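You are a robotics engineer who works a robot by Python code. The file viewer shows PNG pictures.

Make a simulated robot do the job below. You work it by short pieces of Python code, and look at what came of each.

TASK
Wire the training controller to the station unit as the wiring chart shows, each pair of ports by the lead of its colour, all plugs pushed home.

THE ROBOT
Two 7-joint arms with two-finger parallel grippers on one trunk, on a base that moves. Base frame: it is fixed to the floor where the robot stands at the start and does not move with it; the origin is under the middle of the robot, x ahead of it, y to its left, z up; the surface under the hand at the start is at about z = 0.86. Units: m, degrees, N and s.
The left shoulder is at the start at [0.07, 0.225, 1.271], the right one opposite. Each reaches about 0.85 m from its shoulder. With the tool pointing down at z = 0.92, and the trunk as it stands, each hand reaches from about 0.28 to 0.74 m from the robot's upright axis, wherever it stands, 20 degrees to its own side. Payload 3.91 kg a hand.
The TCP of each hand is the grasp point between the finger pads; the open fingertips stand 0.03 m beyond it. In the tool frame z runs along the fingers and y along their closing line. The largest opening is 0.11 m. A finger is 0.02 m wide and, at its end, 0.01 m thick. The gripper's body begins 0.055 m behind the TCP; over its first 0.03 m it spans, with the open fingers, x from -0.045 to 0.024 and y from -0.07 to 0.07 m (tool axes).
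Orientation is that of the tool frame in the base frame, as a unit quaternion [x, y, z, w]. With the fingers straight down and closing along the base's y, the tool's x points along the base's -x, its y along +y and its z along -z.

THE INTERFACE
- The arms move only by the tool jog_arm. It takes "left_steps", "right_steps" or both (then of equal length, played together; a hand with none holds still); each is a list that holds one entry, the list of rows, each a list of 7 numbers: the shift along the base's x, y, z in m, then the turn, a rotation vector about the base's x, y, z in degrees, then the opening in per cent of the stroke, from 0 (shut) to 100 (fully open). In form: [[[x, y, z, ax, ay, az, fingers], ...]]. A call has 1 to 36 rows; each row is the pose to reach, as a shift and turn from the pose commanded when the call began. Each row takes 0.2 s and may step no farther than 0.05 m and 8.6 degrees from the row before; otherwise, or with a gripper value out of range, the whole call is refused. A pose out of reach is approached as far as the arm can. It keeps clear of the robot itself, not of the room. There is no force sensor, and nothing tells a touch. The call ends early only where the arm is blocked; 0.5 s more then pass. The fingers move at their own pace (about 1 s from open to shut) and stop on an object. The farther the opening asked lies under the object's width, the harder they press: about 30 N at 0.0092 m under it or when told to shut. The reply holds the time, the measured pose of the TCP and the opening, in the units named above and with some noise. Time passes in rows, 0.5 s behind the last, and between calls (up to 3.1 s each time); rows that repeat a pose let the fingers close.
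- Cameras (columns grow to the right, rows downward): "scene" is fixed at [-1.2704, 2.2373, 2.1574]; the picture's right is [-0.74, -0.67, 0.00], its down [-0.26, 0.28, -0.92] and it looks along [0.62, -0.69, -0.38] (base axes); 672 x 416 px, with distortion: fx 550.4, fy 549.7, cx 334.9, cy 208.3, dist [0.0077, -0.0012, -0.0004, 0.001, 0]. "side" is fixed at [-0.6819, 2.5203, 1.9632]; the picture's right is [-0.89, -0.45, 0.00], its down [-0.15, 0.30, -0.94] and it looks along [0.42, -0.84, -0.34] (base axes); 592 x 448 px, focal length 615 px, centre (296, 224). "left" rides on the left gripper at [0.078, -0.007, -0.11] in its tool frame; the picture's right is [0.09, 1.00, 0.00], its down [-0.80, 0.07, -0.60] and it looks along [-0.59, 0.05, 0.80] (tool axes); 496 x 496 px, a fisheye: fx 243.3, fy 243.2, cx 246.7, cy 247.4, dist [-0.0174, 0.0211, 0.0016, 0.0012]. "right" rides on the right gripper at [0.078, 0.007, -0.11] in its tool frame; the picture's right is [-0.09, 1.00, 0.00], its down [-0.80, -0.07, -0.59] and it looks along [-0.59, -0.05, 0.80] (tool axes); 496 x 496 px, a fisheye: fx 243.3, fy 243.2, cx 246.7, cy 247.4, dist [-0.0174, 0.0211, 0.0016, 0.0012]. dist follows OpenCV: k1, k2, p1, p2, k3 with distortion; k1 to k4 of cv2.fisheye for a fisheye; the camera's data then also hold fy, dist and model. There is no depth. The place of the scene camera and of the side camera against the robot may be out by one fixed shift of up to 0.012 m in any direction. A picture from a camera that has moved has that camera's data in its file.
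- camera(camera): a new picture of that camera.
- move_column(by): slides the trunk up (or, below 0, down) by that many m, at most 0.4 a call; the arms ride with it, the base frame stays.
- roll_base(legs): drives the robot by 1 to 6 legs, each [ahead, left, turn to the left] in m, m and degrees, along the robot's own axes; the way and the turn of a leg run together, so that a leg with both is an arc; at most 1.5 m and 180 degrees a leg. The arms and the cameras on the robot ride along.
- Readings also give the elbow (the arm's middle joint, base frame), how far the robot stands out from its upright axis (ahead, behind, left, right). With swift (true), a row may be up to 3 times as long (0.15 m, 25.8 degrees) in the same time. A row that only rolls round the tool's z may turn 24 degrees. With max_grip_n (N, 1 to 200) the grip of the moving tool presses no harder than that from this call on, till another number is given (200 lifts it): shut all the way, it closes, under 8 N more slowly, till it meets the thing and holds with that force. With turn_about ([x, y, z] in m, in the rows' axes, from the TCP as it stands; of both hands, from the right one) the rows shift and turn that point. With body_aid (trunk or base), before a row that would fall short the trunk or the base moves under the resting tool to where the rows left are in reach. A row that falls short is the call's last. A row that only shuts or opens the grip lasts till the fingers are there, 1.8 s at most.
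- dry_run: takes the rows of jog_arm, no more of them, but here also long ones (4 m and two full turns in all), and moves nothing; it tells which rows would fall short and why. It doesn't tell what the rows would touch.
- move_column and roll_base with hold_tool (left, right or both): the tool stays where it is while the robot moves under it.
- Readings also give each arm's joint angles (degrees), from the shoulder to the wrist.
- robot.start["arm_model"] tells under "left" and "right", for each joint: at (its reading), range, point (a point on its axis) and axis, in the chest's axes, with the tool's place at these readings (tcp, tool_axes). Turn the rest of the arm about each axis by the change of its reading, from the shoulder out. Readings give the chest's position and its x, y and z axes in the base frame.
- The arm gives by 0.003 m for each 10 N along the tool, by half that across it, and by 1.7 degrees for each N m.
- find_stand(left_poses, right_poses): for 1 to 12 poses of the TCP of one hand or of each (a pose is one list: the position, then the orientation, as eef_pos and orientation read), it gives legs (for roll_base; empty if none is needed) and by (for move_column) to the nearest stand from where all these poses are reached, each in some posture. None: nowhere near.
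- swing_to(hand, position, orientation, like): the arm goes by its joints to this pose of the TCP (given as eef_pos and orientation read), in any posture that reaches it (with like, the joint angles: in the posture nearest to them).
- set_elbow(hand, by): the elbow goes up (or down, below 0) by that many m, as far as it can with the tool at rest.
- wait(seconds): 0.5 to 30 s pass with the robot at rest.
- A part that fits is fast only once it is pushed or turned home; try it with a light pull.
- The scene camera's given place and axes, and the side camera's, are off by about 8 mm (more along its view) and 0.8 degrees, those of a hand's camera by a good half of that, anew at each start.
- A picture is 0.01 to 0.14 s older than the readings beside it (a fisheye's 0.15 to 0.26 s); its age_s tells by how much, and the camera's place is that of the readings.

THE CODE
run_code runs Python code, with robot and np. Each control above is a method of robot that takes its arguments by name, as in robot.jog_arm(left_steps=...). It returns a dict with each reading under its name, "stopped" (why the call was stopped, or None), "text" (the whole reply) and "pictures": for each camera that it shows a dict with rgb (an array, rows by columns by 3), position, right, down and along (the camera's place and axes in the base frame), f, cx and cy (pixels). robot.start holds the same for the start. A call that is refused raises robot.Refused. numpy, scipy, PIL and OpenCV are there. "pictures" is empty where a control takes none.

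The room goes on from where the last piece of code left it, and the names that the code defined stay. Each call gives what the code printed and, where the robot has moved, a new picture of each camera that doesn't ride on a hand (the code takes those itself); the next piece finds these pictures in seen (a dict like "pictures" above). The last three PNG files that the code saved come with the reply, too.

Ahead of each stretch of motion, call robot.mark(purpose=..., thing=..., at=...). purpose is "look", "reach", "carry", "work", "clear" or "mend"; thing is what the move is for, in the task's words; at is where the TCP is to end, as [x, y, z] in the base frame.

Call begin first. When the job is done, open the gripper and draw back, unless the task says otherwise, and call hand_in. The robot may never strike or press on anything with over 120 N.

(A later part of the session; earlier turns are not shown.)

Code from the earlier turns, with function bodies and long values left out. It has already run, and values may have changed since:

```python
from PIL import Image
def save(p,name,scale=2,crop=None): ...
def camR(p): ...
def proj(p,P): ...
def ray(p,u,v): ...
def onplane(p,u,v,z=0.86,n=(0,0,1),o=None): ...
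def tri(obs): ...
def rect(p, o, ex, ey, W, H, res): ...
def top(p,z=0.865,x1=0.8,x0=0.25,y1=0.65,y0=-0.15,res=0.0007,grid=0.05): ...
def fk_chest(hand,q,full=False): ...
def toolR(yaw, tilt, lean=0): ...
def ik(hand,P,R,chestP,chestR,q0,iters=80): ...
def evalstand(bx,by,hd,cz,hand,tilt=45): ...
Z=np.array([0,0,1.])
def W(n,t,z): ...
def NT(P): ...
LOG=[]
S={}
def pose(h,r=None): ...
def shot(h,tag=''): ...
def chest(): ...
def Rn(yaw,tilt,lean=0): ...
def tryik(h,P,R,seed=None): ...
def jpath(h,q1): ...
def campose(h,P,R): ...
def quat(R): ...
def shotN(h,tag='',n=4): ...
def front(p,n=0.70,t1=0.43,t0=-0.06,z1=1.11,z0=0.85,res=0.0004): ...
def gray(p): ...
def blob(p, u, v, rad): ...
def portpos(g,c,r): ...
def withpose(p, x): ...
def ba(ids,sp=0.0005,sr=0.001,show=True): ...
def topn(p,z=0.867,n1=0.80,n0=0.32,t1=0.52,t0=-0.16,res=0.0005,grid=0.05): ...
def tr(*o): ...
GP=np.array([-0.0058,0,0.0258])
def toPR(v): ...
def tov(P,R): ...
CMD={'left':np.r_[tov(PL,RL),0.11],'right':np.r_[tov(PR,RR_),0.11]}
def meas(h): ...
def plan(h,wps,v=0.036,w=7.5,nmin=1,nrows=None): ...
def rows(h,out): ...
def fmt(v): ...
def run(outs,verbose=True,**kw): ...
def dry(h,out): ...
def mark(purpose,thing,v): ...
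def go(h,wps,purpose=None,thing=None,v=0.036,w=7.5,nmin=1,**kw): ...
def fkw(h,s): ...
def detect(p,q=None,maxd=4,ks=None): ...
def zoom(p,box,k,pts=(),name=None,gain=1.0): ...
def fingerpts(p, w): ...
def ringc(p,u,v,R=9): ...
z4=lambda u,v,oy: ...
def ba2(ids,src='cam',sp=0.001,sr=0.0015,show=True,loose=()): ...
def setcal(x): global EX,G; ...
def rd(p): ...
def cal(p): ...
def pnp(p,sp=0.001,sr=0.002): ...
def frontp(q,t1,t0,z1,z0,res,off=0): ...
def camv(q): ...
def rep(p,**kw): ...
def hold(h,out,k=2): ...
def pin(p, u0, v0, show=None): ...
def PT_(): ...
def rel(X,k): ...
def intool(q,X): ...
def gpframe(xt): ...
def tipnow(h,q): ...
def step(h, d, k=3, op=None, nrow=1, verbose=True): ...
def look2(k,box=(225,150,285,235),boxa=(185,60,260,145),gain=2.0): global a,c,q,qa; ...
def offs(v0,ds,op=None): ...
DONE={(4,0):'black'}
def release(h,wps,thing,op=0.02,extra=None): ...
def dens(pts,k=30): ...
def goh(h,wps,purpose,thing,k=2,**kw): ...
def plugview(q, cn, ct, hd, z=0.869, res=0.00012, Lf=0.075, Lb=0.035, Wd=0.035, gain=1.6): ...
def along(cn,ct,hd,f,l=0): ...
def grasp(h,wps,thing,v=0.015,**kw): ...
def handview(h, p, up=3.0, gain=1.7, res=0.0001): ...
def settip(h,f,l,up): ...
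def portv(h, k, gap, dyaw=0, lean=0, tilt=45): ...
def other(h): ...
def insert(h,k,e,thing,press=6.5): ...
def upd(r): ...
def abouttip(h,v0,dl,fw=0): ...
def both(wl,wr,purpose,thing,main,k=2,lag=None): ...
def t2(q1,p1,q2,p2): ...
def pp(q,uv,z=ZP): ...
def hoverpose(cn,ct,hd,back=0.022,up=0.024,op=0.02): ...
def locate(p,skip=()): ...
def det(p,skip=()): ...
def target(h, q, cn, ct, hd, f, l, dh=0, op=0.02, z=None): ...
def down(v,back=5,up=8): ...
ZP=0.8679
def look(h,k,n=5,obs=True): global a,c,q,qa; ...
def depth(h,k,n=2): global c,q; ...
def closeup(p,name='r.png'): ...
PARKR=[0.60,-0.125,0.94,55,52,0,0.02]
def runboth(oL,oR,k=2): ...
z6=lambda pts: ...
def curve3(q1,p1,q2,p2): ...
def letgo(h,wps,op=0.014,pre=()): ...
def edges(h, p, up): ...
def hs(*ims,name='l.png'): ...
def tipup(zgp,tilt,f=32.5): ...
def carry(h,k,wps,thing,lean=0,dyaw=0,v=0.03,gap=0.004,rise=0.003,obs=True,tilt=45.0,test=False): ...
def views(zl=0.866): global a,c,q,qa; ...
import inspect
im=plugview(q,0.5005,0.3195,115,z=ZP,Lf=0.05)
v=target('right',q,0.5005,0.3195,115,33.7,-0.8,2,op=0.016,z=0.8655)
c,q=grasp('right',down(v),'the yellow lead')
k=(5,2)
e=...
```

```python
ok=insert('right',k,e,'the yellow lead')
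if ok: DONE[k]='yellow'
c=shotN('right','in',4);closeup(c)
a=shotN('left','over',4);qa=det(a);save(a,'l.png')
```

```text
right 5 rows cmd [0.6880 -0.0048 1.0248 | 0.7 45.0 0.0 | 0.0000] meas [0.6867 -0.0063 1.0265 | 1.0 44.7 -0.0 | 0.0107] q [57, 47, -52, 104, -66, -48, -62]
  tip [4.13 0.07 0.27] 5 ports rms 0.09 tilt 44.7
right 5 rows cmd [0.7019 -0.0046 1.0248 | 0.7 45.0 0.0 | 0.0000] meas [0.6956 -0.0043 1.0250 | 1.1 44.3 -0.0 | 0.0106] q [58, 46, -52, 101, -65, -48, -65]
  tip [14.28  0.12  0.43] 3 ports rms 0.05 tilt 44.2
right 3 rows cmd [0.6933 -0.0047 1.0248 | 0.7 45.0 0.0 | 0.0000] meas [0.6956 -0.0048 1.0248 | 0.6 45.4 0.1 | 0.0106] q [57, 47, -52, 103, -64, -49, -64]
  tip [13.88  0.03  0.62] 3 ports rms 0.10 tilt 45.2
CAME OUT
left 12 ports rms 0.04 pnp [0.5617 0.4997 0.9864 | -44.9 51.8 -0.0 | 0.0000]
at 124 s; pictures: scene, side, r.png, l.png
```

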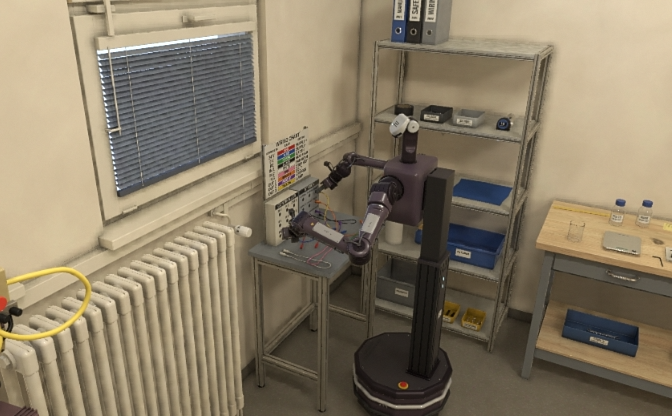

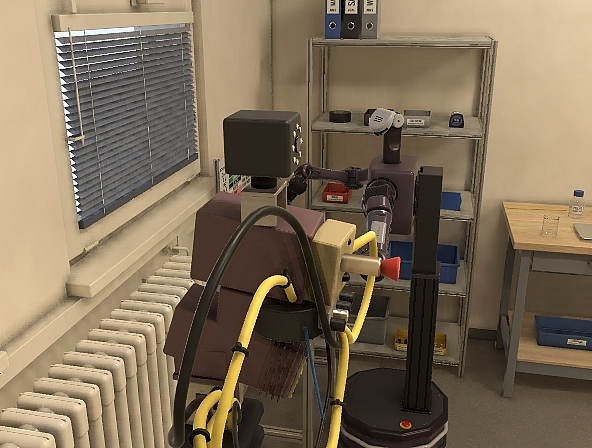

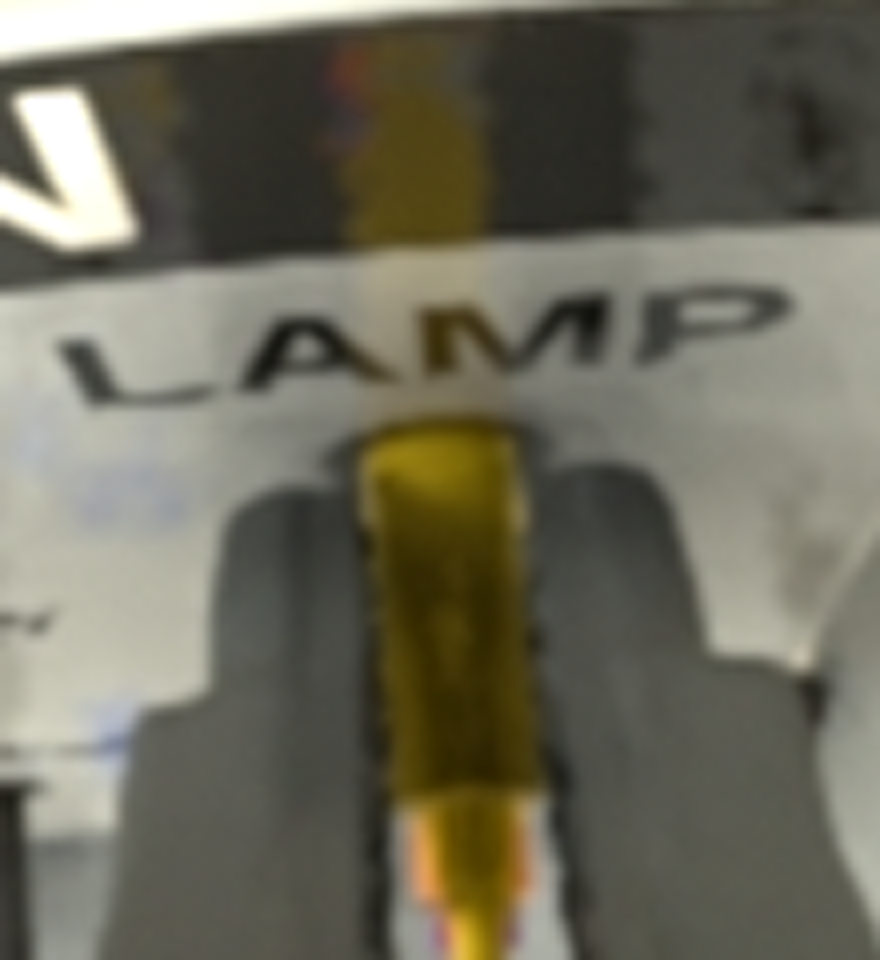

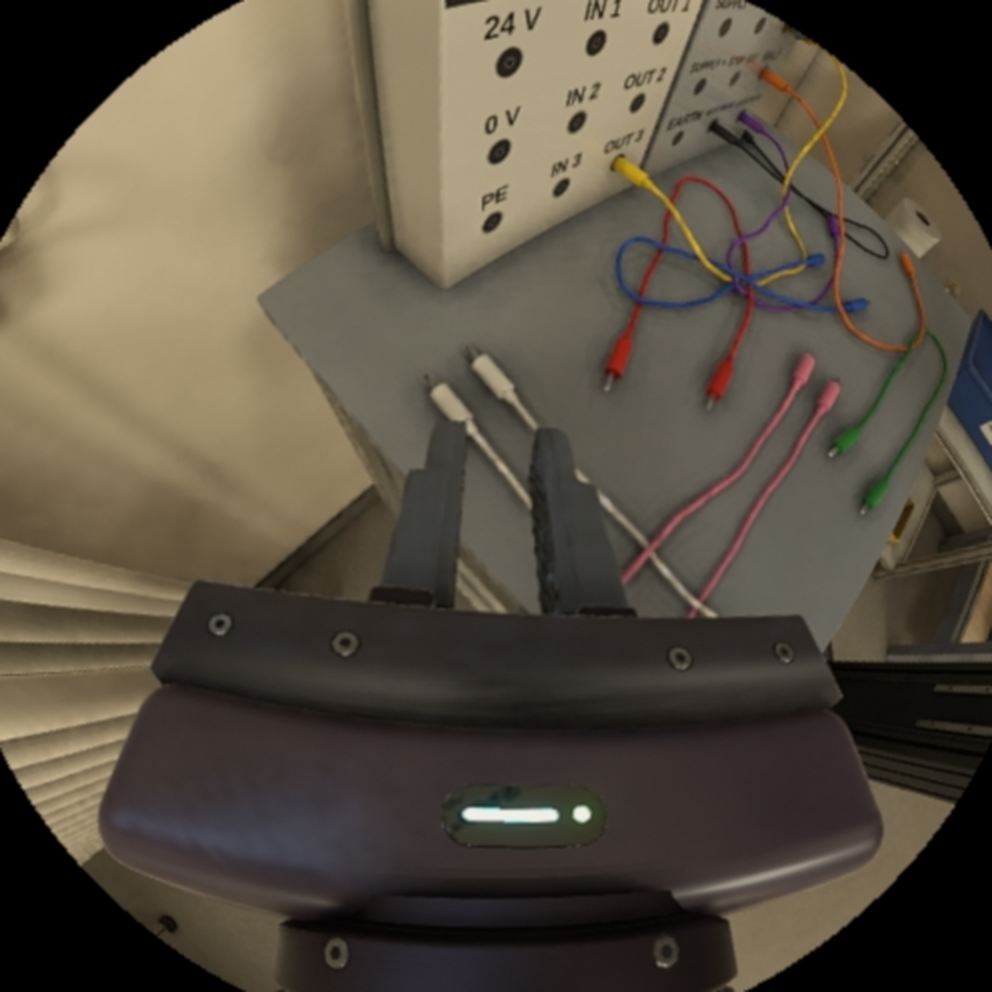

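```python
print([ (p['id'],p['tag']) for p in LOG[-8:]])
ims=[]
for p in LOG[-5:-1]:
    if p['hand']=='right': ims.append(zoom(p,(232,180,278,215),10,gain=1.5))
hs(*ims[-3:],name='r.png')
for i in range(3): depth('right',k)
print(fmt(meas('right')))
```

```text
[(94, 'grip the yellow lead'), (95, 'ins'), (96, 'obs'), (97, 'ins'), (98, 'ins'), (99, 'ins'), (100, 'in'), (101, 'over')]
  tip [13.9   0.03  0.62] 3 ports rms 0.10 tilt 45.2
  tip [13.9   0.02  0.61] 3 ports rms 0.10 tilt 45.2
  tip [13.89  0.03  0.61] 3 ports rms 0.10 tilt 45.2
[0.6956 -0.0048 1.0248 | 0.6 45.4 0.1 | 0.0106]
at 124 s; pictures: r.png
```

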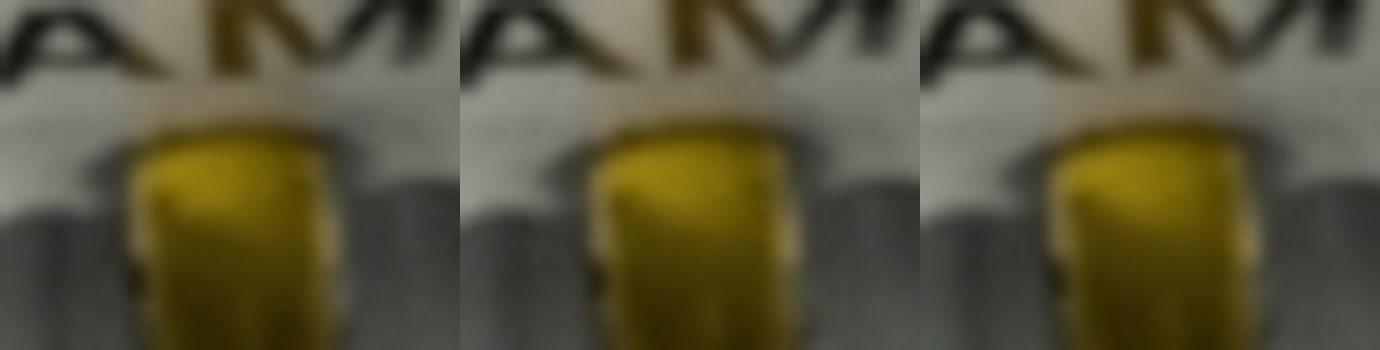

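```python
DONE[k]='yellow'
a=shotN('left','over',8);qa=det(a)
Image.fromarray(np.clip(topn(qa,res=0.0006)*1.4,0,255).astype(np.uint8)).save('l.png')
zoom(a,(295,70,485,270),6,name='r.png',gain=1.4)
```

```text
left 12 ports rms 0.04 pnp [0.5617 0.4997 0.9864 | -44.9 51.8 0.0 | 0.0000]
at 124 s; pictures: l.png, r.png
```

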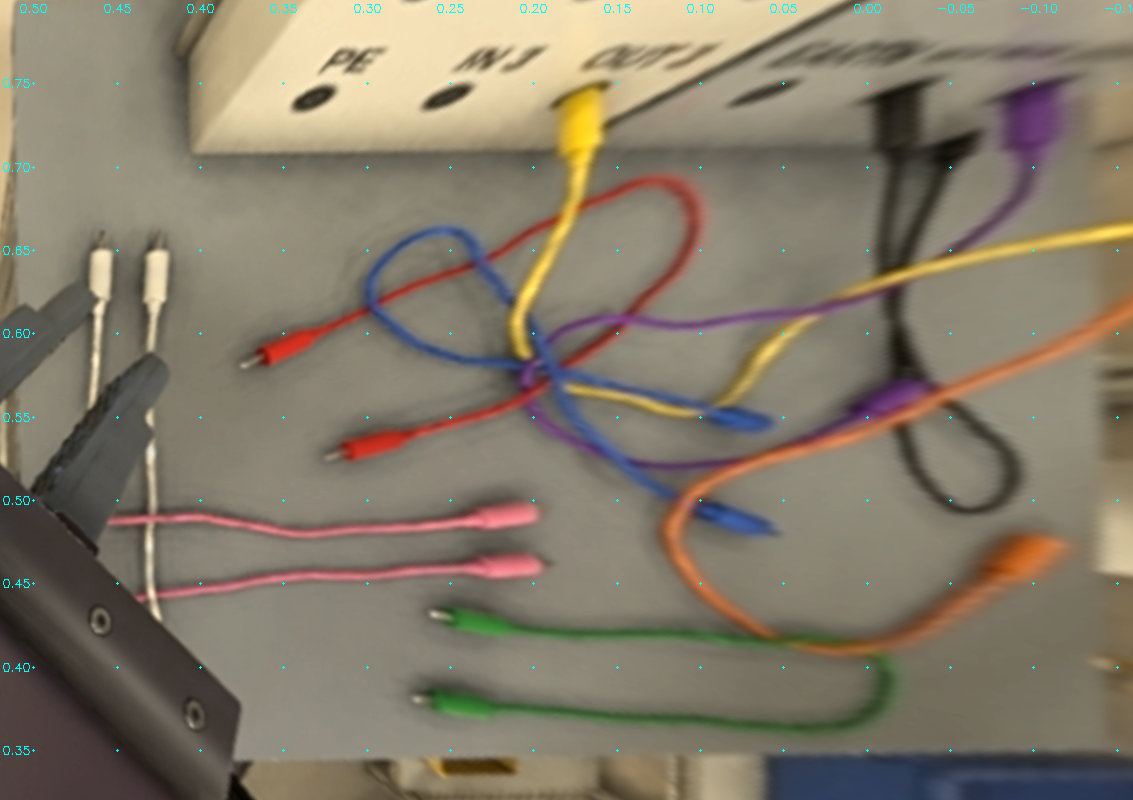

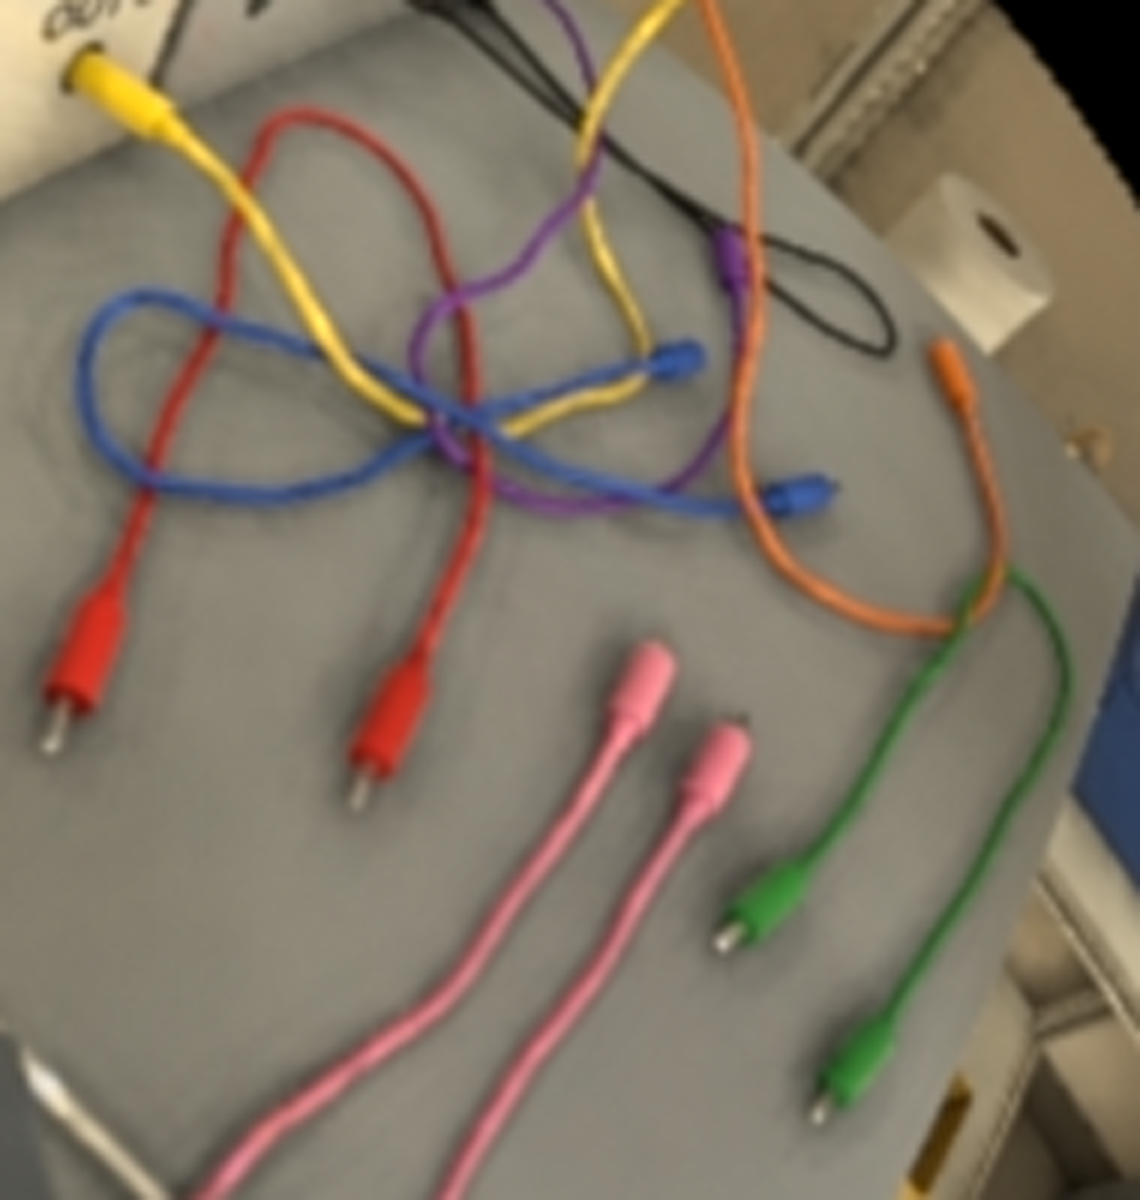

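```python
oR=release('right',[[0.645,-0.06,1.055,12,46,0,0.02],[0.61,-0.115,1.0,40,50,0,0.02],PARKR],'the yellow lead')
oL=plan('left',[[0.55,0.36,0.975,-70,50,0,0.02],[0.525,0.23,0.945,-98,47,0,0.02],[0.512,0.155,0.92,-108,45,0,0.02]])
print(len(oR),len(oL));print(dry('left',oL));print(dry('right',oR))
```

```text
14 12
every row is in reach
every row is in reach
at 124 s; pictures: scene, side
```

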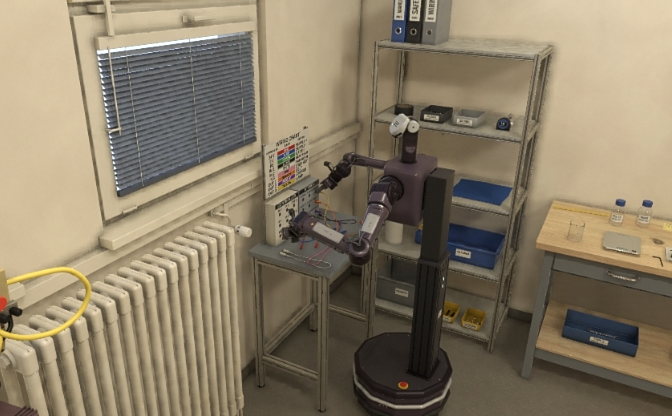

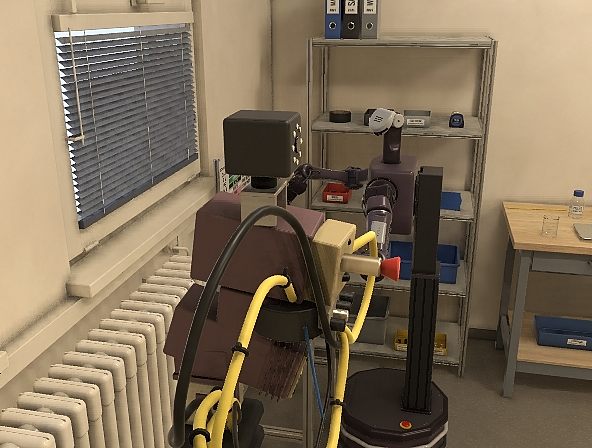

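```python
mark('clear','the yellow lead',oR[-1])
run({'right':oR[:6]})
mark('reach','the blue lead',oL[-1])
runboth(oL,oR[6:])
views()
```

```text
right 6 rows cmd [0.6521 -0.0427 1.0546 | 7.8 45.6 0.0 | 0.0200] meas [0.6523 -0.0420 1.0541 | 7.8 45.2 -0.0 | 0.0196] q [54, 60, -46, 114, -66, -37, -67]
left 14 rows cmd [0.5120 0.1550 0.9200 | -108.0 45.0 0.0 | 0.0200] meas [0.5126 0.1540 0.9206 | -108.2 45.0 0.1 | 0.0204] q [58, 30, -68, 86, -69, 11, -150]
right 14 rows cmd [0.6000 -0.1250 0.9400 | 55.0 52.0 0.0 | 0.0200] meas [0.6007 -0.1248 0.9396 | 54.8 52.3 0.1 | 0.0196] q [34, 78, -50, 94, -36, 25, -129]
left 1 ports rms 0.00 pnp [0.5123 0.1526 0.9206 | -108.3 45.0 0.1 | 0.0000]
right 3 ports rms 0.04 pnp [0.6009 -0.1262 0.9393 | 54.8 52.2 0.1 | 0.0000]
at 130 s; pictures: scene, side, l.png, r.png
```

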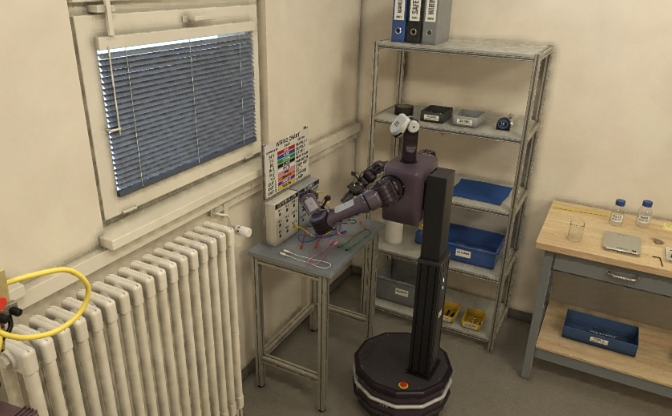

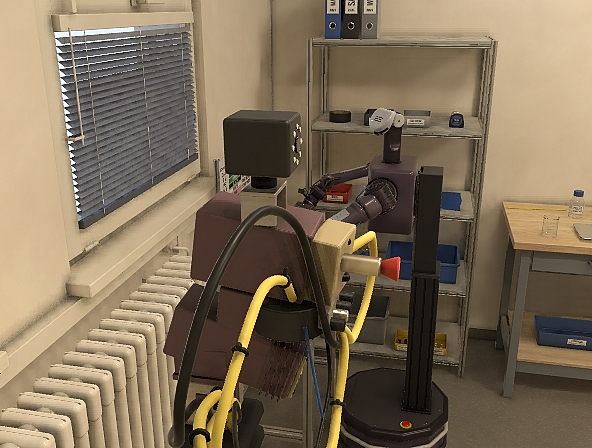

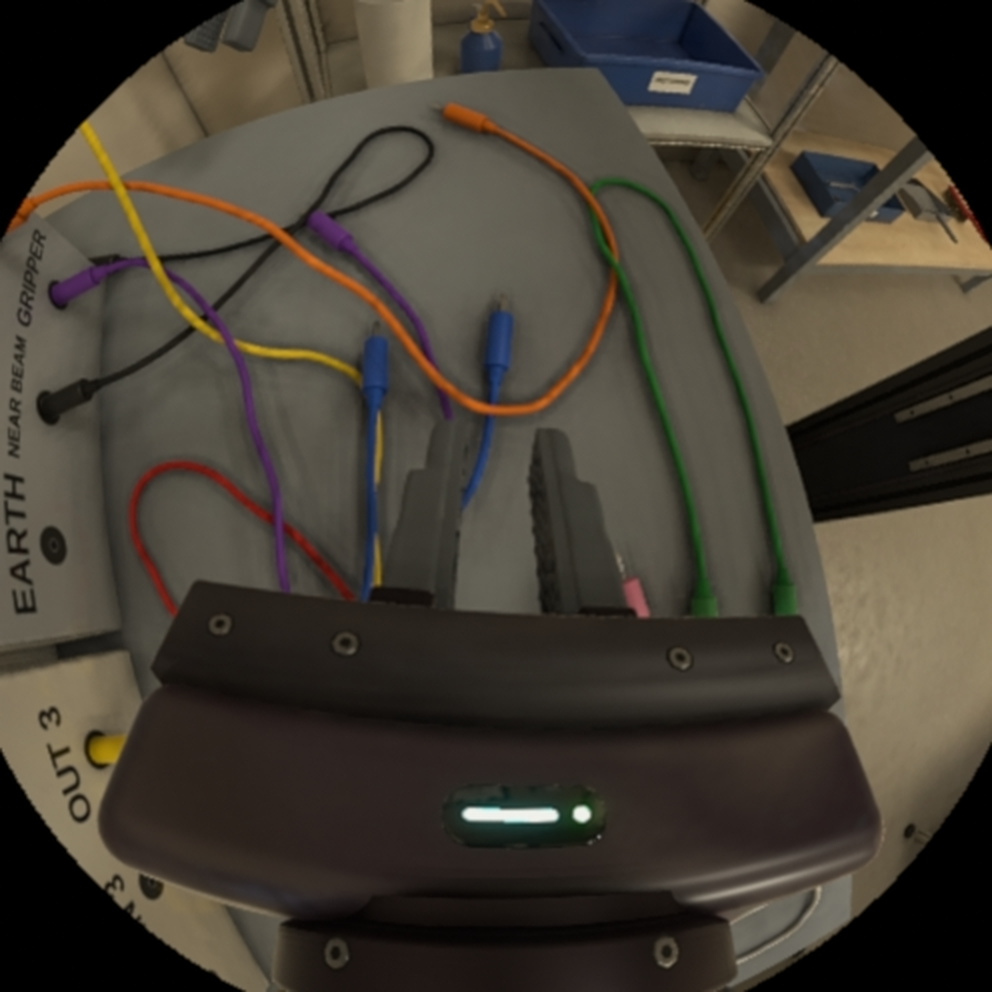

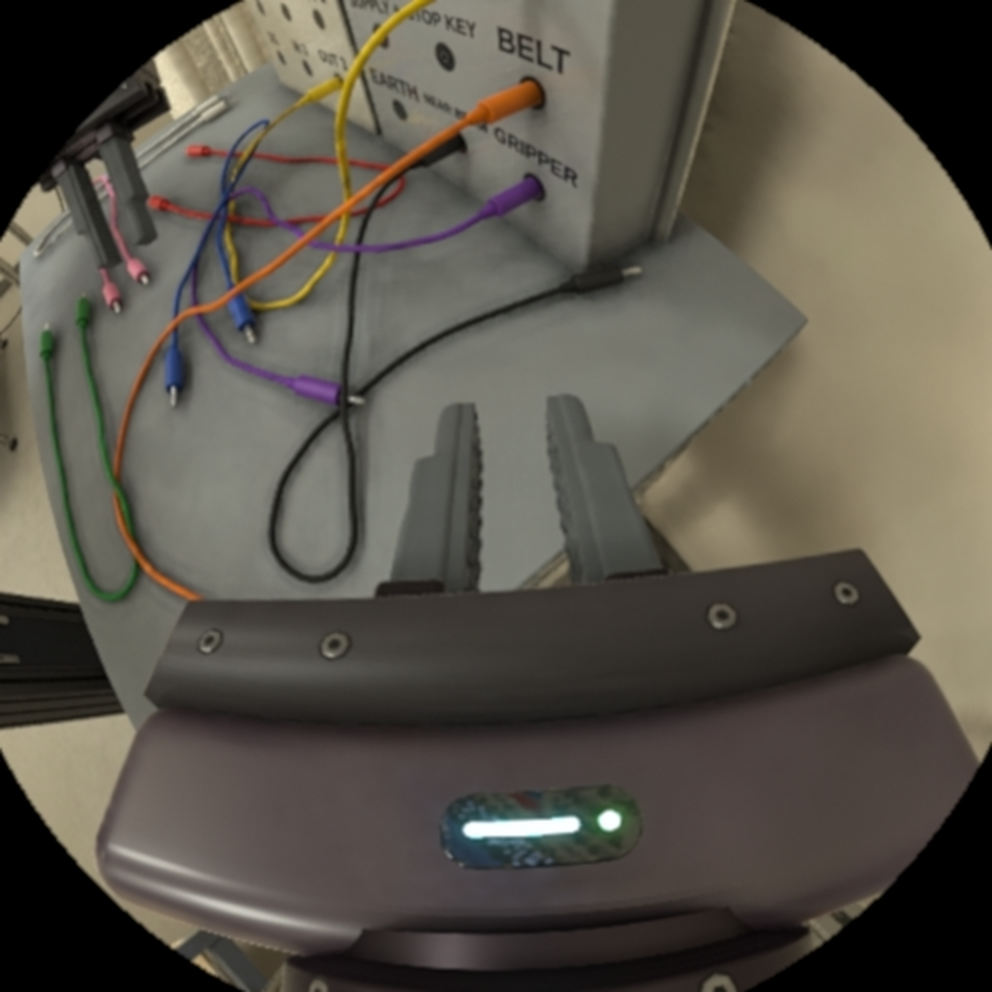

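```python
pL=[(120,186),(200,198),(270,228),(320,265),(380,308),(420,360),(455,398),(495,410),(540,405),(580,365),(610,305),(612,250),(580,188),(530,150)]
pR=[(480,116),(420,155),(360,203),(300,250),(255,279),(215,305),(188,315),(165,335),(143,375),(127,420),(117,480),(122,530),(150,572),(195,598)]
Co=curve3(qa,pL,q,pR)
print('blueA tip',t2(qa,(503,298),q,(174,403)),'rear',t2(qa,(497,366),q,(175,350)))
print('blueB tip',t2(qa,(377,323),q,(253,341)),'rear',t2(qa,(375,388),q,(236,304)))
print('purple',t2(qa,(316,217),q,(340,395)),'rear',t2(qa,(345,243),q,(300,385)))
print('orangeB',pp(qa,(432,107)),pp(qa,(485,124)))
A=topn(qa,n1=0.66,n0=0.34,t1=0.26,t0=-0.14,res=0.0004);Image.fromarray(np.clip(A*1.7,0,255).astype(np.uint8)).save('l.png')
zoom(c,(40,50,200,230),6,name='r.png',gain=1.3)
```

```text
[ 0.6384 -0.0011  0.9536] 0.4
[0.6045 0.0109 0.9379] 0.3
[0.5778 0.0293 0.9233] 0.4
[0.56   0.0476 0.9108] 0.2
[0.5394 0.0685 0.8975] 0.1
[0.5275 0.0911 0.8847] 0.2
[0.5161 0.1085 0.8754] 0.2
[0.4999 0.1165 0.8703] 0.1
[0.4784 0.117  0.8643] 0.3
[0.4518 0.1    0.8614] 0.2
[0.4243 0.0689 0.8605] 0.2
[0.4118 0.0357 0.8636] 0.1
[0.4258 0.0064 0.8857] 0.1
[0.4572 0.0044 0.9154] 0.2
blueA tip (array([0.4806, 0.0588, 0.8672]), np.float64(0.2)) rear (array([0.4951, 0.0958, 0.8695]), np.float64(1.5))
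blueB tip (array([0.544 , 0.0563, 0.8645]), np.float64(0.1)) rear (array([0.549 , 0.0919, 0.8684]), np.float64(1.4))
purple (array([ 0.5674, -0.0217,  0.8687]), np.float64(0.3)) rear (array([0.5532, 0.0021, 0.8668]), np.float64(0.1))
orangeB [ 0.48557954 -0.1038356   0.869     ] [ 0.4566318  -0.07679554  0.869     ]
at 130 s; pictures: l.png, r.png
```

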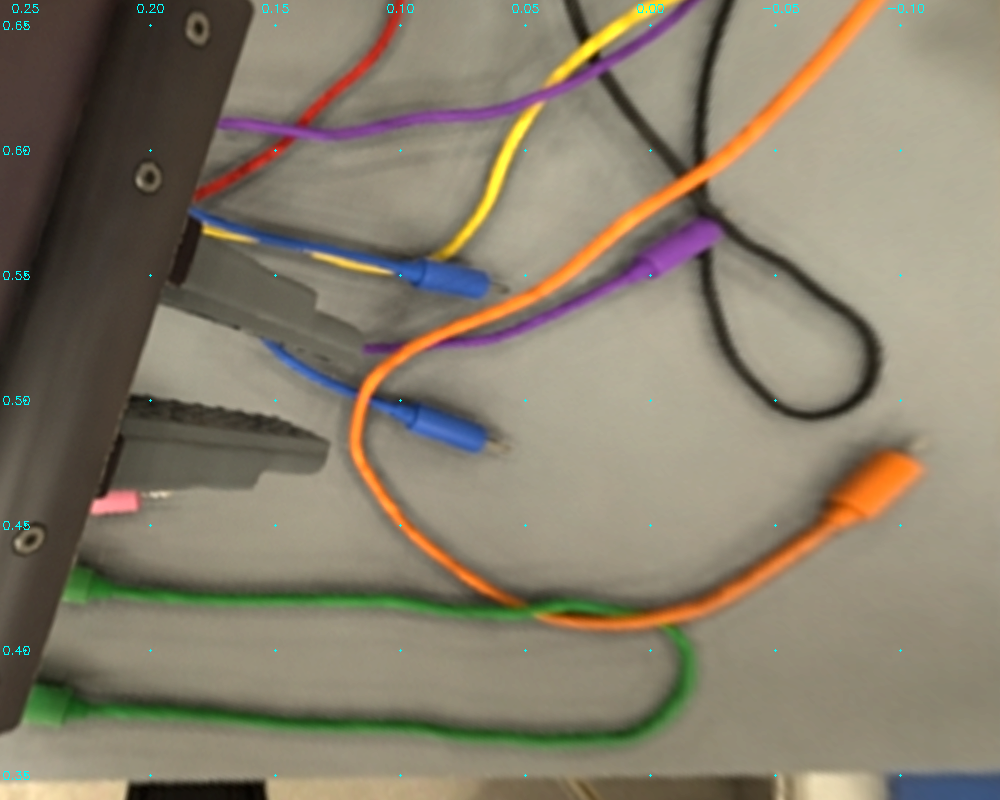

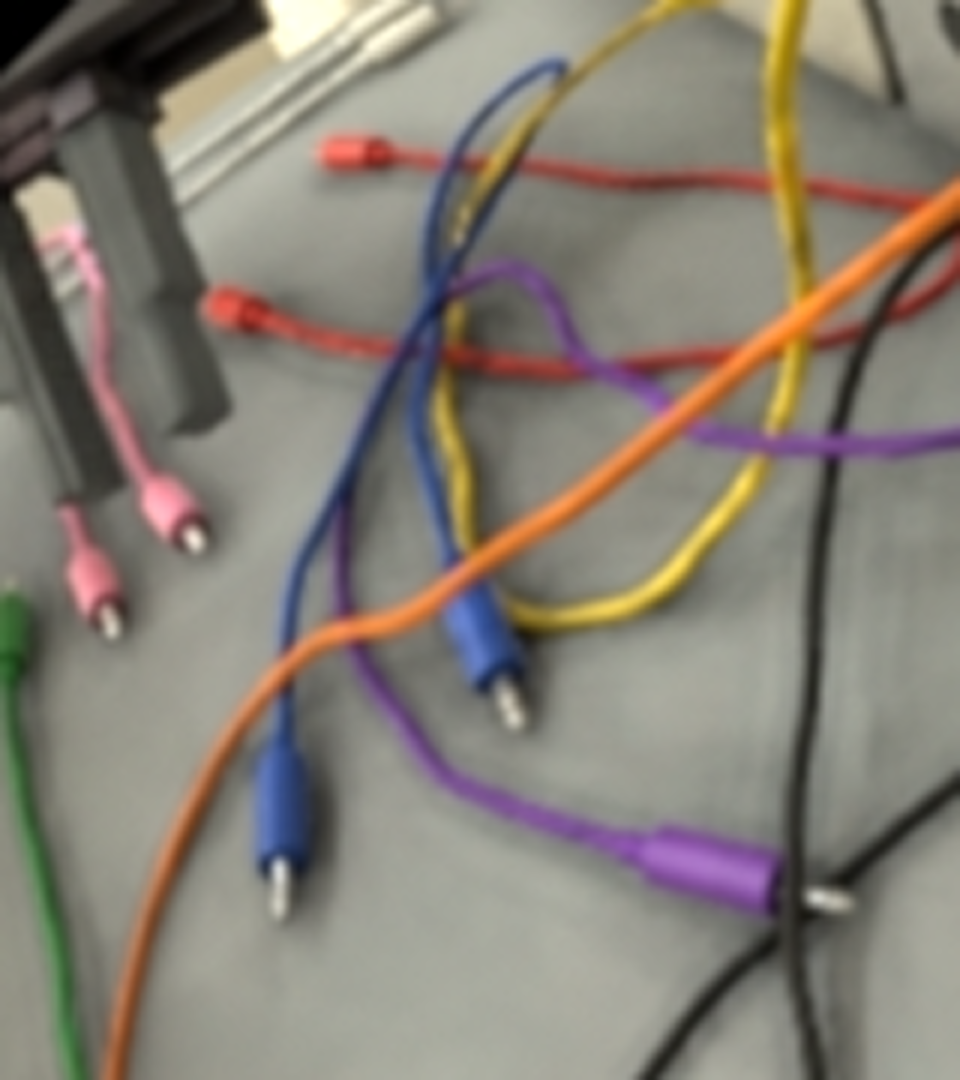

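```python
print(GP)
pLy=[(88,130),(115,180),(140,235),(165,280),(200,322),(240,346),(300,356),(350,375)]
pRy=[(425,2),(385,30),(355,70),(341,120),(345,180),(343,235),(325,275),(290,300),(255,305)]
Cy=curve3(qa,pLy,q,pRy)
def padpose(P,yaw,tilt,lean=0,op=0.02,pt=(0,0,0.022)):
    R=Rn(yaw,tilt,lean); return np.r_[NT(W(*P)+R@(GP-np.array(pt))),yaw,tilt,lean,op]
P4=np.array([0.5365,0.074,0.8945])
vp=padpose(P4,-45,74,op=0.018);print(fmt(vp))
vh=padpose([0.55,-0.10,0.945],5,62,op=0.001);print(fmt(vh))
oR=plan('right',[[0.55,-0.08,0.965,25,60,0,0.02],[0.52,0.01,0.96,-18,70,0,0.02],vp+[-0.005,0.003,0.03,0,0,0,0],vp])
c0=CMD['right'].copy();CMD['right']=vp.copy();o2=plan('right',[padpose([0.545,0.0,0.945],-25,68,op=0.001),vh]);CMD['right']=c0
print(len(oR),len(o2),dry('right',np.vstack([oR,o2])))
for v_ in (vp,vh): tryik('right',*toPR(v_),seed=S['right_joint angles'])
```

```text
[-0.0058  0.      0.0258]
[0.6296 0.0057 0.989 ] 0.2
[0.6285 0.015  0.9682] 0.2
[0.6284 0.0277 0.946 ] 0.2
[0.6269 0.0388 0.9255] 0.2
[0.6224 0.0489 0.9003] 0.3
[0.611  0.0552 0.8784] 0.2
[0.5846 0.0629 0.8643] 0.3
[0.5616 0.0799 0.863 ] 0.2
[0.5380 0.0725 0.8879 | -45.0 74.0 0.0 | 0.0180]
[0.5506 -0.0999 0.9381 | 5.0 62.0 0.0 | 0.0010]
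17 9 right hand would fall short: row 11, 12, 13, 14, 15, 16, 17, 18, 19, 20, 21 (row 11: joint 5, 7 at its end (1 is at the shoulder); short by 0.02 m and 7.0 degrees; another posture of the arm reaches the last pose; with body_aid the robot looks for a place from which the rows are in reach)
right [  -2  -20  -41   79   84    0 -172] err 0.0395 margin 0 elbow [0.14 0.07 0.99]
right [  11   84  -60  127   25  -34 -112] err 0.0000 margin 17 elbow [ 0.15 -0.34  1.22]
at 130 s; pictures: scene, side
```

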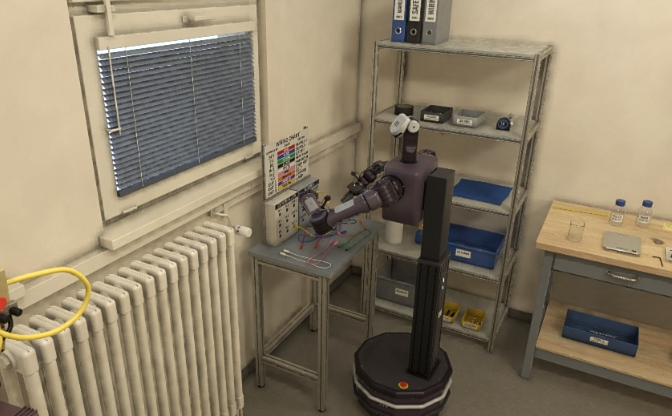

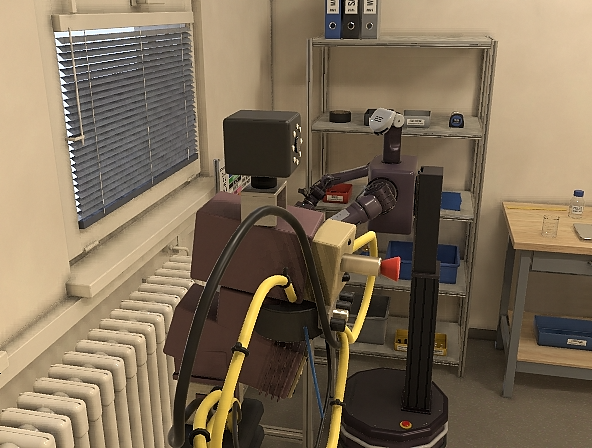

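```python
for yaw,tilt,lean in [(-40,60,0),(-40,60,15),(-35,50,15),(-40,70,15),(-30,55,10)]:
    vp=padpose(P4,yaw,tilt,lean,op=0.018);vh=padpose([0.55,-0.10,0.945],8,50,op=0.001)
    oR=plan('right',[[0.56,-0.09,0.97,22,47,0,0.02],[0.525,-0.01,0.965,-15,48+(tilt-48)*0.3,lean*0.5,0.02],vp+[-0.007,0.005,0.03,0,0,0,0],vp])
    c0=CMD['right'].copy();CMD['right']=vp.copy();o2=plan('right',[padpose([0.545,0.0,0.945],yaw/2,(tilt+50)/2,lean/2,op=0.001),vh]);CMD['right']=c0
    print((yaw,tilt,lean),len(oR),len(o2),dry('right',np.vstack([oR,o2]))[:200])
    for v_ in (vp,vh): tryik('right',*toPR(v_),seed=[54,60,-46,114,-66,-37,-67])
```

```text
(-40, 60, 0) 16 9 right hand would fall short: row 14 (row 14: joint 6 at its end (1 is at the shoulder); short by 0.006 m and 1.0 degrees; another posture of the arm reaches the last pose; with body_aid the robot look
right [  44   25  -85  102  -22 -113  -47] err 0.0000 margin 2 elbow [ 0.33 -0.15  1.07]
right [ 21  87 -55 128  -8 -35 -92] err 0.0000 margin 16 elbow [ 0.15 -0.34  1.24]
(-40, 60, 15) 16 9 every row is in reach
right [  49   29  -92  107  -26 -107  -26] err 0.0000 margin 8 elbow [ 0.34 -0.17  1.09]
right [ 21  87 -55 128  -8 -35 -92] err 0.0000 margin 16 elbow [ 0.15 -0.34  1.24]
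(-35, 50, 15) 16 8 every row is in reach
right [ 42  35 -79 113 -35 -96 -30] err 0.0000 margin 19 elbow [ 0.31 -0.2   1.08]
right [ 21  87 -55 128  -8 -35 -92] err 0.0000 margin 16 elbow [ 0.15 -0.34  1.24]
(-40, 70, 15) 17 9 right hand would fall short: row 15, 16, 17 (row 15: the arm would meet the robot's body; short by 0.013 m and 3.0 degrees; another posture of the arm reaches the last pose; with body_aid the robot lo
right [  53   23 -101  101  -23 -115  -22] err 0.0000 margin 0 elbow [ 0.36 -0.14  1.1 ]
right [ 21  87 -55 128  -8 -35 -92] err 0.0000 margin 16 elbow [ 0.15 -0.34  1.24]
(-30, 55, 10) 15 8 every row is in reach
right [ 48  34 -88 112 -34 -98 -32] err 0.0000 margin 17 elbow [ 0.33 -0.19  1.1 ]
right [ 21  87 -55 128  -8 -35 -92] err 0.0000 margin 16 elbow [ 0.15 -0.34  1.24]
at 130 s; pictures: scene, side
```

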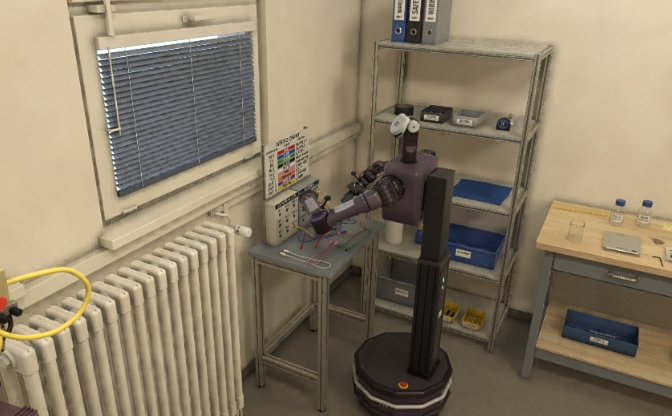

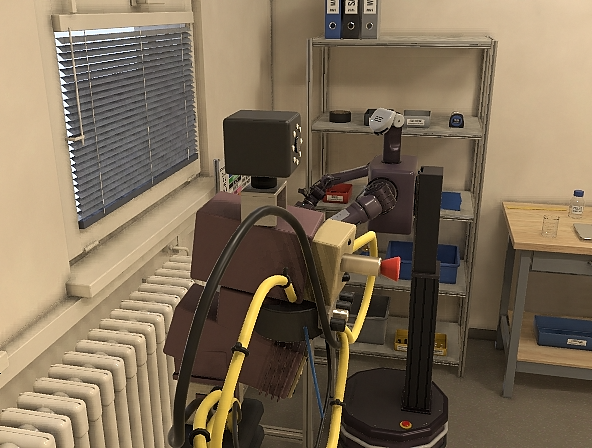

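```python
def handpts(v):
    P,R=toPR(v);op=v[6] if len(v)>6 else 0.02
    def box(x0,x1,y,z0,z1,s=0.008):
        g=np.stack(np.meshgrid(np.linspace(x0,x1,max(2,int((x1-x0)/s)+1)),np.linspace(-y,y,max(2,int(2*y/s)+1)),np.linspace(z0,z1,max(2,int((z1-z0)/s)+1))),-1).reshape(-1,3);return g
    pts=np.vstack([box(-0.012,0.012,op/2+0.016,-0.055,0.03),box(-0.045,0.024,0.062,-0.085,-0.055),box(-0.05,0.04,0.062,-0.13,-0.085),box(-0.05,0.05,0.05,-0.26,-0.13,0.012),box(0.04,0.10,0.03,-0.145,-0.09)])
    return P+pts@R.T
from scipy.spatial import cKDTree
def gapLR(vL,vR): return cKDTree(handpts(vL)).query(handpts(vR))[0].min()
PP=np.array([0.553,0.0548,0.9064])
vp=padpose(PP,-30,55,10,op=0.02);vh=padpose([0.575,-0.105,0.94],10,48,5,op=0.001)
oR=plan('right',[[0.57,-0.09,0.97,22,47,0,0.02],[0.54,-0.015,0.965,-12,50,5,0.02],vp+[-0.008,0.002,0.028,0,0,0,0],vp])
c0=CMD['right'].copy();CMD['right']=vp.copy();o2=plan('right',[padpose([0.56,-0.02,0.94],-12,52,8,op=0.001),vh]);CMD['right']=c0
print(len(oR),len(o2),dry('right',np.vstack([oR,o2]))[:200])
print([round(gapLR(CMD['left'],v_),3) for v_ in np.vstack([oR,o2])])
print('blue',gapLR([0.4897,0.088,0.866,-110,45,0,0.02],vh),'purple',gapLR([0.56,-0.008,0.866,-60,45,0,0.02],vh))
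print(fmt(vp),fmt(vh))
```

```text
15 8 every row is in reach
[np.float64(0.235), np.float64(0.23), np.float64(0.223), np.float64(0.215), np.float64(0.206), np.float64(0.193), np.float64(0.175), np.float64(0.158), np.float64(0.138), np.float64(0.113), np.float64(0.085), np.float64(0.053), np.float64(0.016), np.float64(0.001), np.float64(0.002), np.float64(0.009), np.float64(0.042), np.float64(0.076), np.float64(0.108), np.float64(0.139), np.float64(0.17), np.float64(0.192), np.float64(0.202)]
blue 0.14196689395371986 purple 0.04161394283826183
[0.5534 0.0559 0.8996 | -30.0 55.0 10.0 | 0.0200] [0.5739 -0.1046 0.9332 | 10.0 48.0 5.0 | 0.0010]
at 130 s; pictures: scene, side
```

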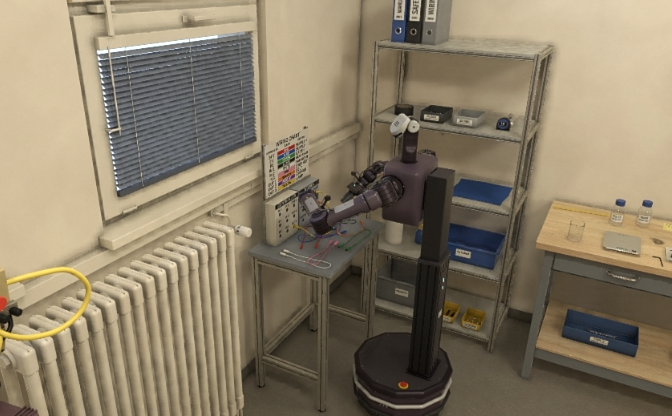

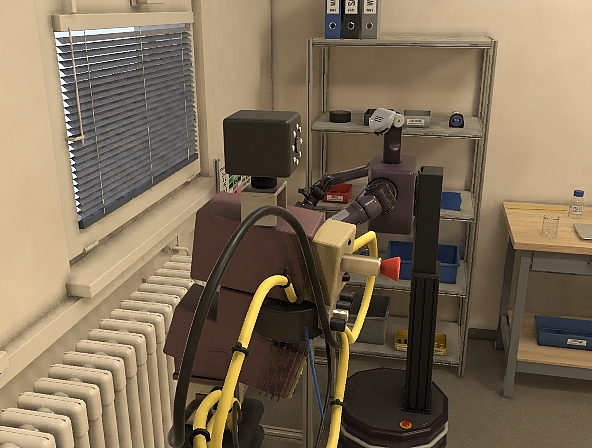

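```python
vp=padpose(PP,-10,50,25,op=0.024);vh=padpose([0.575,-0.105,0.94],12,47,10,op=0.001)
upv=-Rn(*vp[3:6])[:,2];d=NT(upv*0.028+0.008*Z);print(d)
oR=plan('right',[[0.57,-0.07,0.965,22,48,10,0.022],vp+np.r_[d*1.9,5,0,-4,0]+[0,-0.012,0,0,0,0,0],vp+np.r_[d*0.7,0,0,0,0],vp])
c0=CMD['right'].copy();CMD['right']=vp.copy();o2=plan('right',[padpose([0.56,-0.02,0.938],0,48,18,op=0.001),vh]);CMD['right']=c0
print(len(oR),len(o2),dry('right',np.vstack([oR,o2]))[:200])
print([float(round(gapLR(CMD['left'],v_),3)) for v_ in np.vstack([oR,o2])])
print('blue',gapLR([0.4897,0.088,0.866,-110,45,0,0.02],vh),'purple',gapLR([0.56,-0.008,0.866,-60,45,0,0.02],vh))
for o in oR: print(fmt(o))
def dense3(C,s=0.002):
    L=np.r_[0,np.cumsum(np.linalg.norm(np.diff(C,axis=0),axis=1))];u=np.arange(0,L[-1],s);return np.array([W(*[np.interp(x,L,C[:,i]) for i in range(3)]) for x in u])
DO=dense3(Co[:9]);DY=dense3(Cy)
print('orange',[float(round(cKDTree(handpts(v_)).query(DO)[0].min(),3)) for v_ in oR])
print('yellow',[float(round(cKDTree(handpts(v_)).query(DY)[0].min(),3)) for v_ in np.vstack([oR,o2])])
```

```text
[-0.0224442  -0.00376613  0.02431178]
13 7 every row is in reach
[0.236, 0.23, 0.22, 0.208, 0.192, 0.174, 0.149, 0.121, 0.093, 0.069, 0.051, 0.042, 0.034, 0.052, 0.082, 0.114, 0.145, 0.176, 0.199, 0.21]
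blue 0.14999423583231924 purple 0.048922690158017756
[0.5988 -0.1228 0.9451 | 51.4 51.2 0.9 | 0.0202]
[0.5955 -0.1166 0.9522 | 45.6 50.1 2.5 | 0.0205]
[0.5901 -0.1066 0.9583 | 39.1 49.2 4.4 | 0.0209]
[0.5832 -0.0941 0.9624 | 32.6 48.5 6.4 | 0.0213]
[0.5753 -0.0797 0.9646 | 26.1 48.1 8.6 | 0.0217]
[0.5662 -0.0635 0.9649 | 19.6 48.0 10.8 | 0.0222]
[0.5512 -0.0403 0.9631 | 13.2 48.4 13.1 | 0.0227]
[0.5337 -0.0131 0.9597 | 6.9 49.1 15.4 | 0.0233]
[0.5178 0.0150 0.9543 | 0.7 49.7 18.0 | 0.0238]
[0.5102 0.0398 0.9457 | -5.3 50.0 21.2 | 0.0240]
[0.5294 0.0528 0.9250 | -9.6 50.0 24.6 | 0.0240]
[0.5449 0.0570 0.9086 | -10.0 50.0 25.0 | 0.0240]
[0.5527 0.0578 0.9002 | -10.0 50.0 25.0 | 0.0240]
orange [0.106, 0.101, 0.093, 0.085, 0.078, 0.07, 0.065, 0.062, 0.062, 0.055, 0.024, 0.003, 0.002]
yellow [0.114, 0.106, 0.096, 0.086, 0.077, 0.071, 0.072, 0.083, 0.096, 0.098, 0.068, 0.047, 0.036, 0.049, 0.056, 0.06, 0.071, 0.088, 0.103, 0.111]
at 130 s; pictures: scene, side
```

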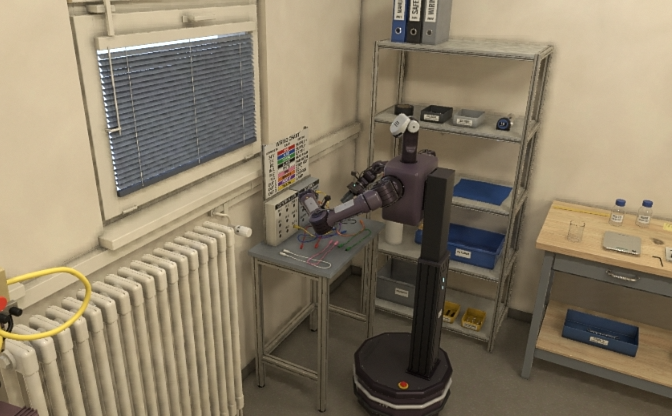

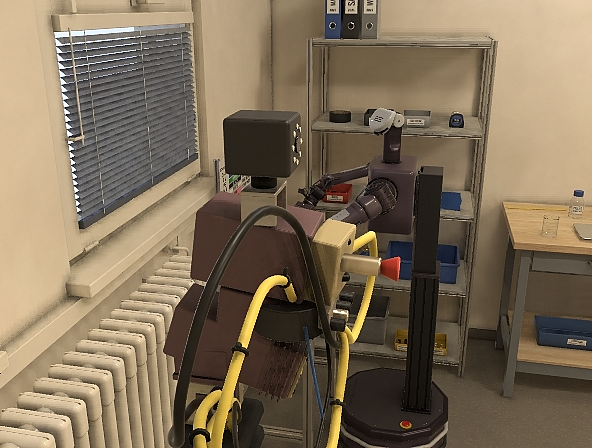

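```python
oR=plan('right',[[0.565,-0.05,0.958,20,48,12,0.022],[0.536,0.035,0.937,-5,50,22,0.024],vp+np.r_[d*0.5,0,0,0,0],vp])
print('orange',[float(round(cKDTree(handpts(v_)).query(DO)[0].min(),3)) for v_ in oR]);print(dry('right',oR))
P_,R_=toPR(vp);L=(DO-P_)@R_;m=(np.abs(L[:,0])<0.013);print(np.round(L[m][::3]*1000,1))
mark('reach','the orange lead, to hold it aside',vp);run({'right':hold('right',oR,2)})
views()
```

```text
orange [0.104, 0.095, 0.085, 0.075, 0.065, 0.058, 0.052, 0.046, 0.039, 0.023, 0.003, 0.002]
every row is in reach
[[ 11.4   3.9  24.3]
 [  5.7   2.1  23.2]
 [  0.1   0.3  22.1]
 [ -5.5  -1.6  21. ]
 [-11.1  -3.4  19.9]]
right 14 rows cmd [0.5527 0.0578 0.9002 | -10.0 50.0 25.0 | 0.0240] meas [0.5537 0.0587 0.8999 | -10.0 49.8 24.9 | 0.0236] q [18, 54, -65, 123, 21, -52, -98]
left 1 ports rms 0.00 pnp [0.5122 0.1531 0.9209 | -108.2 44.9 0.2 | 0.0000]
right 9 ports rms 0.05 pnp [0.5536 0.0591 0.9009 | -9.9 49.8 25.0 | 0.0000]
at 133 s; pictures: scene, side, l.png, r.png
```

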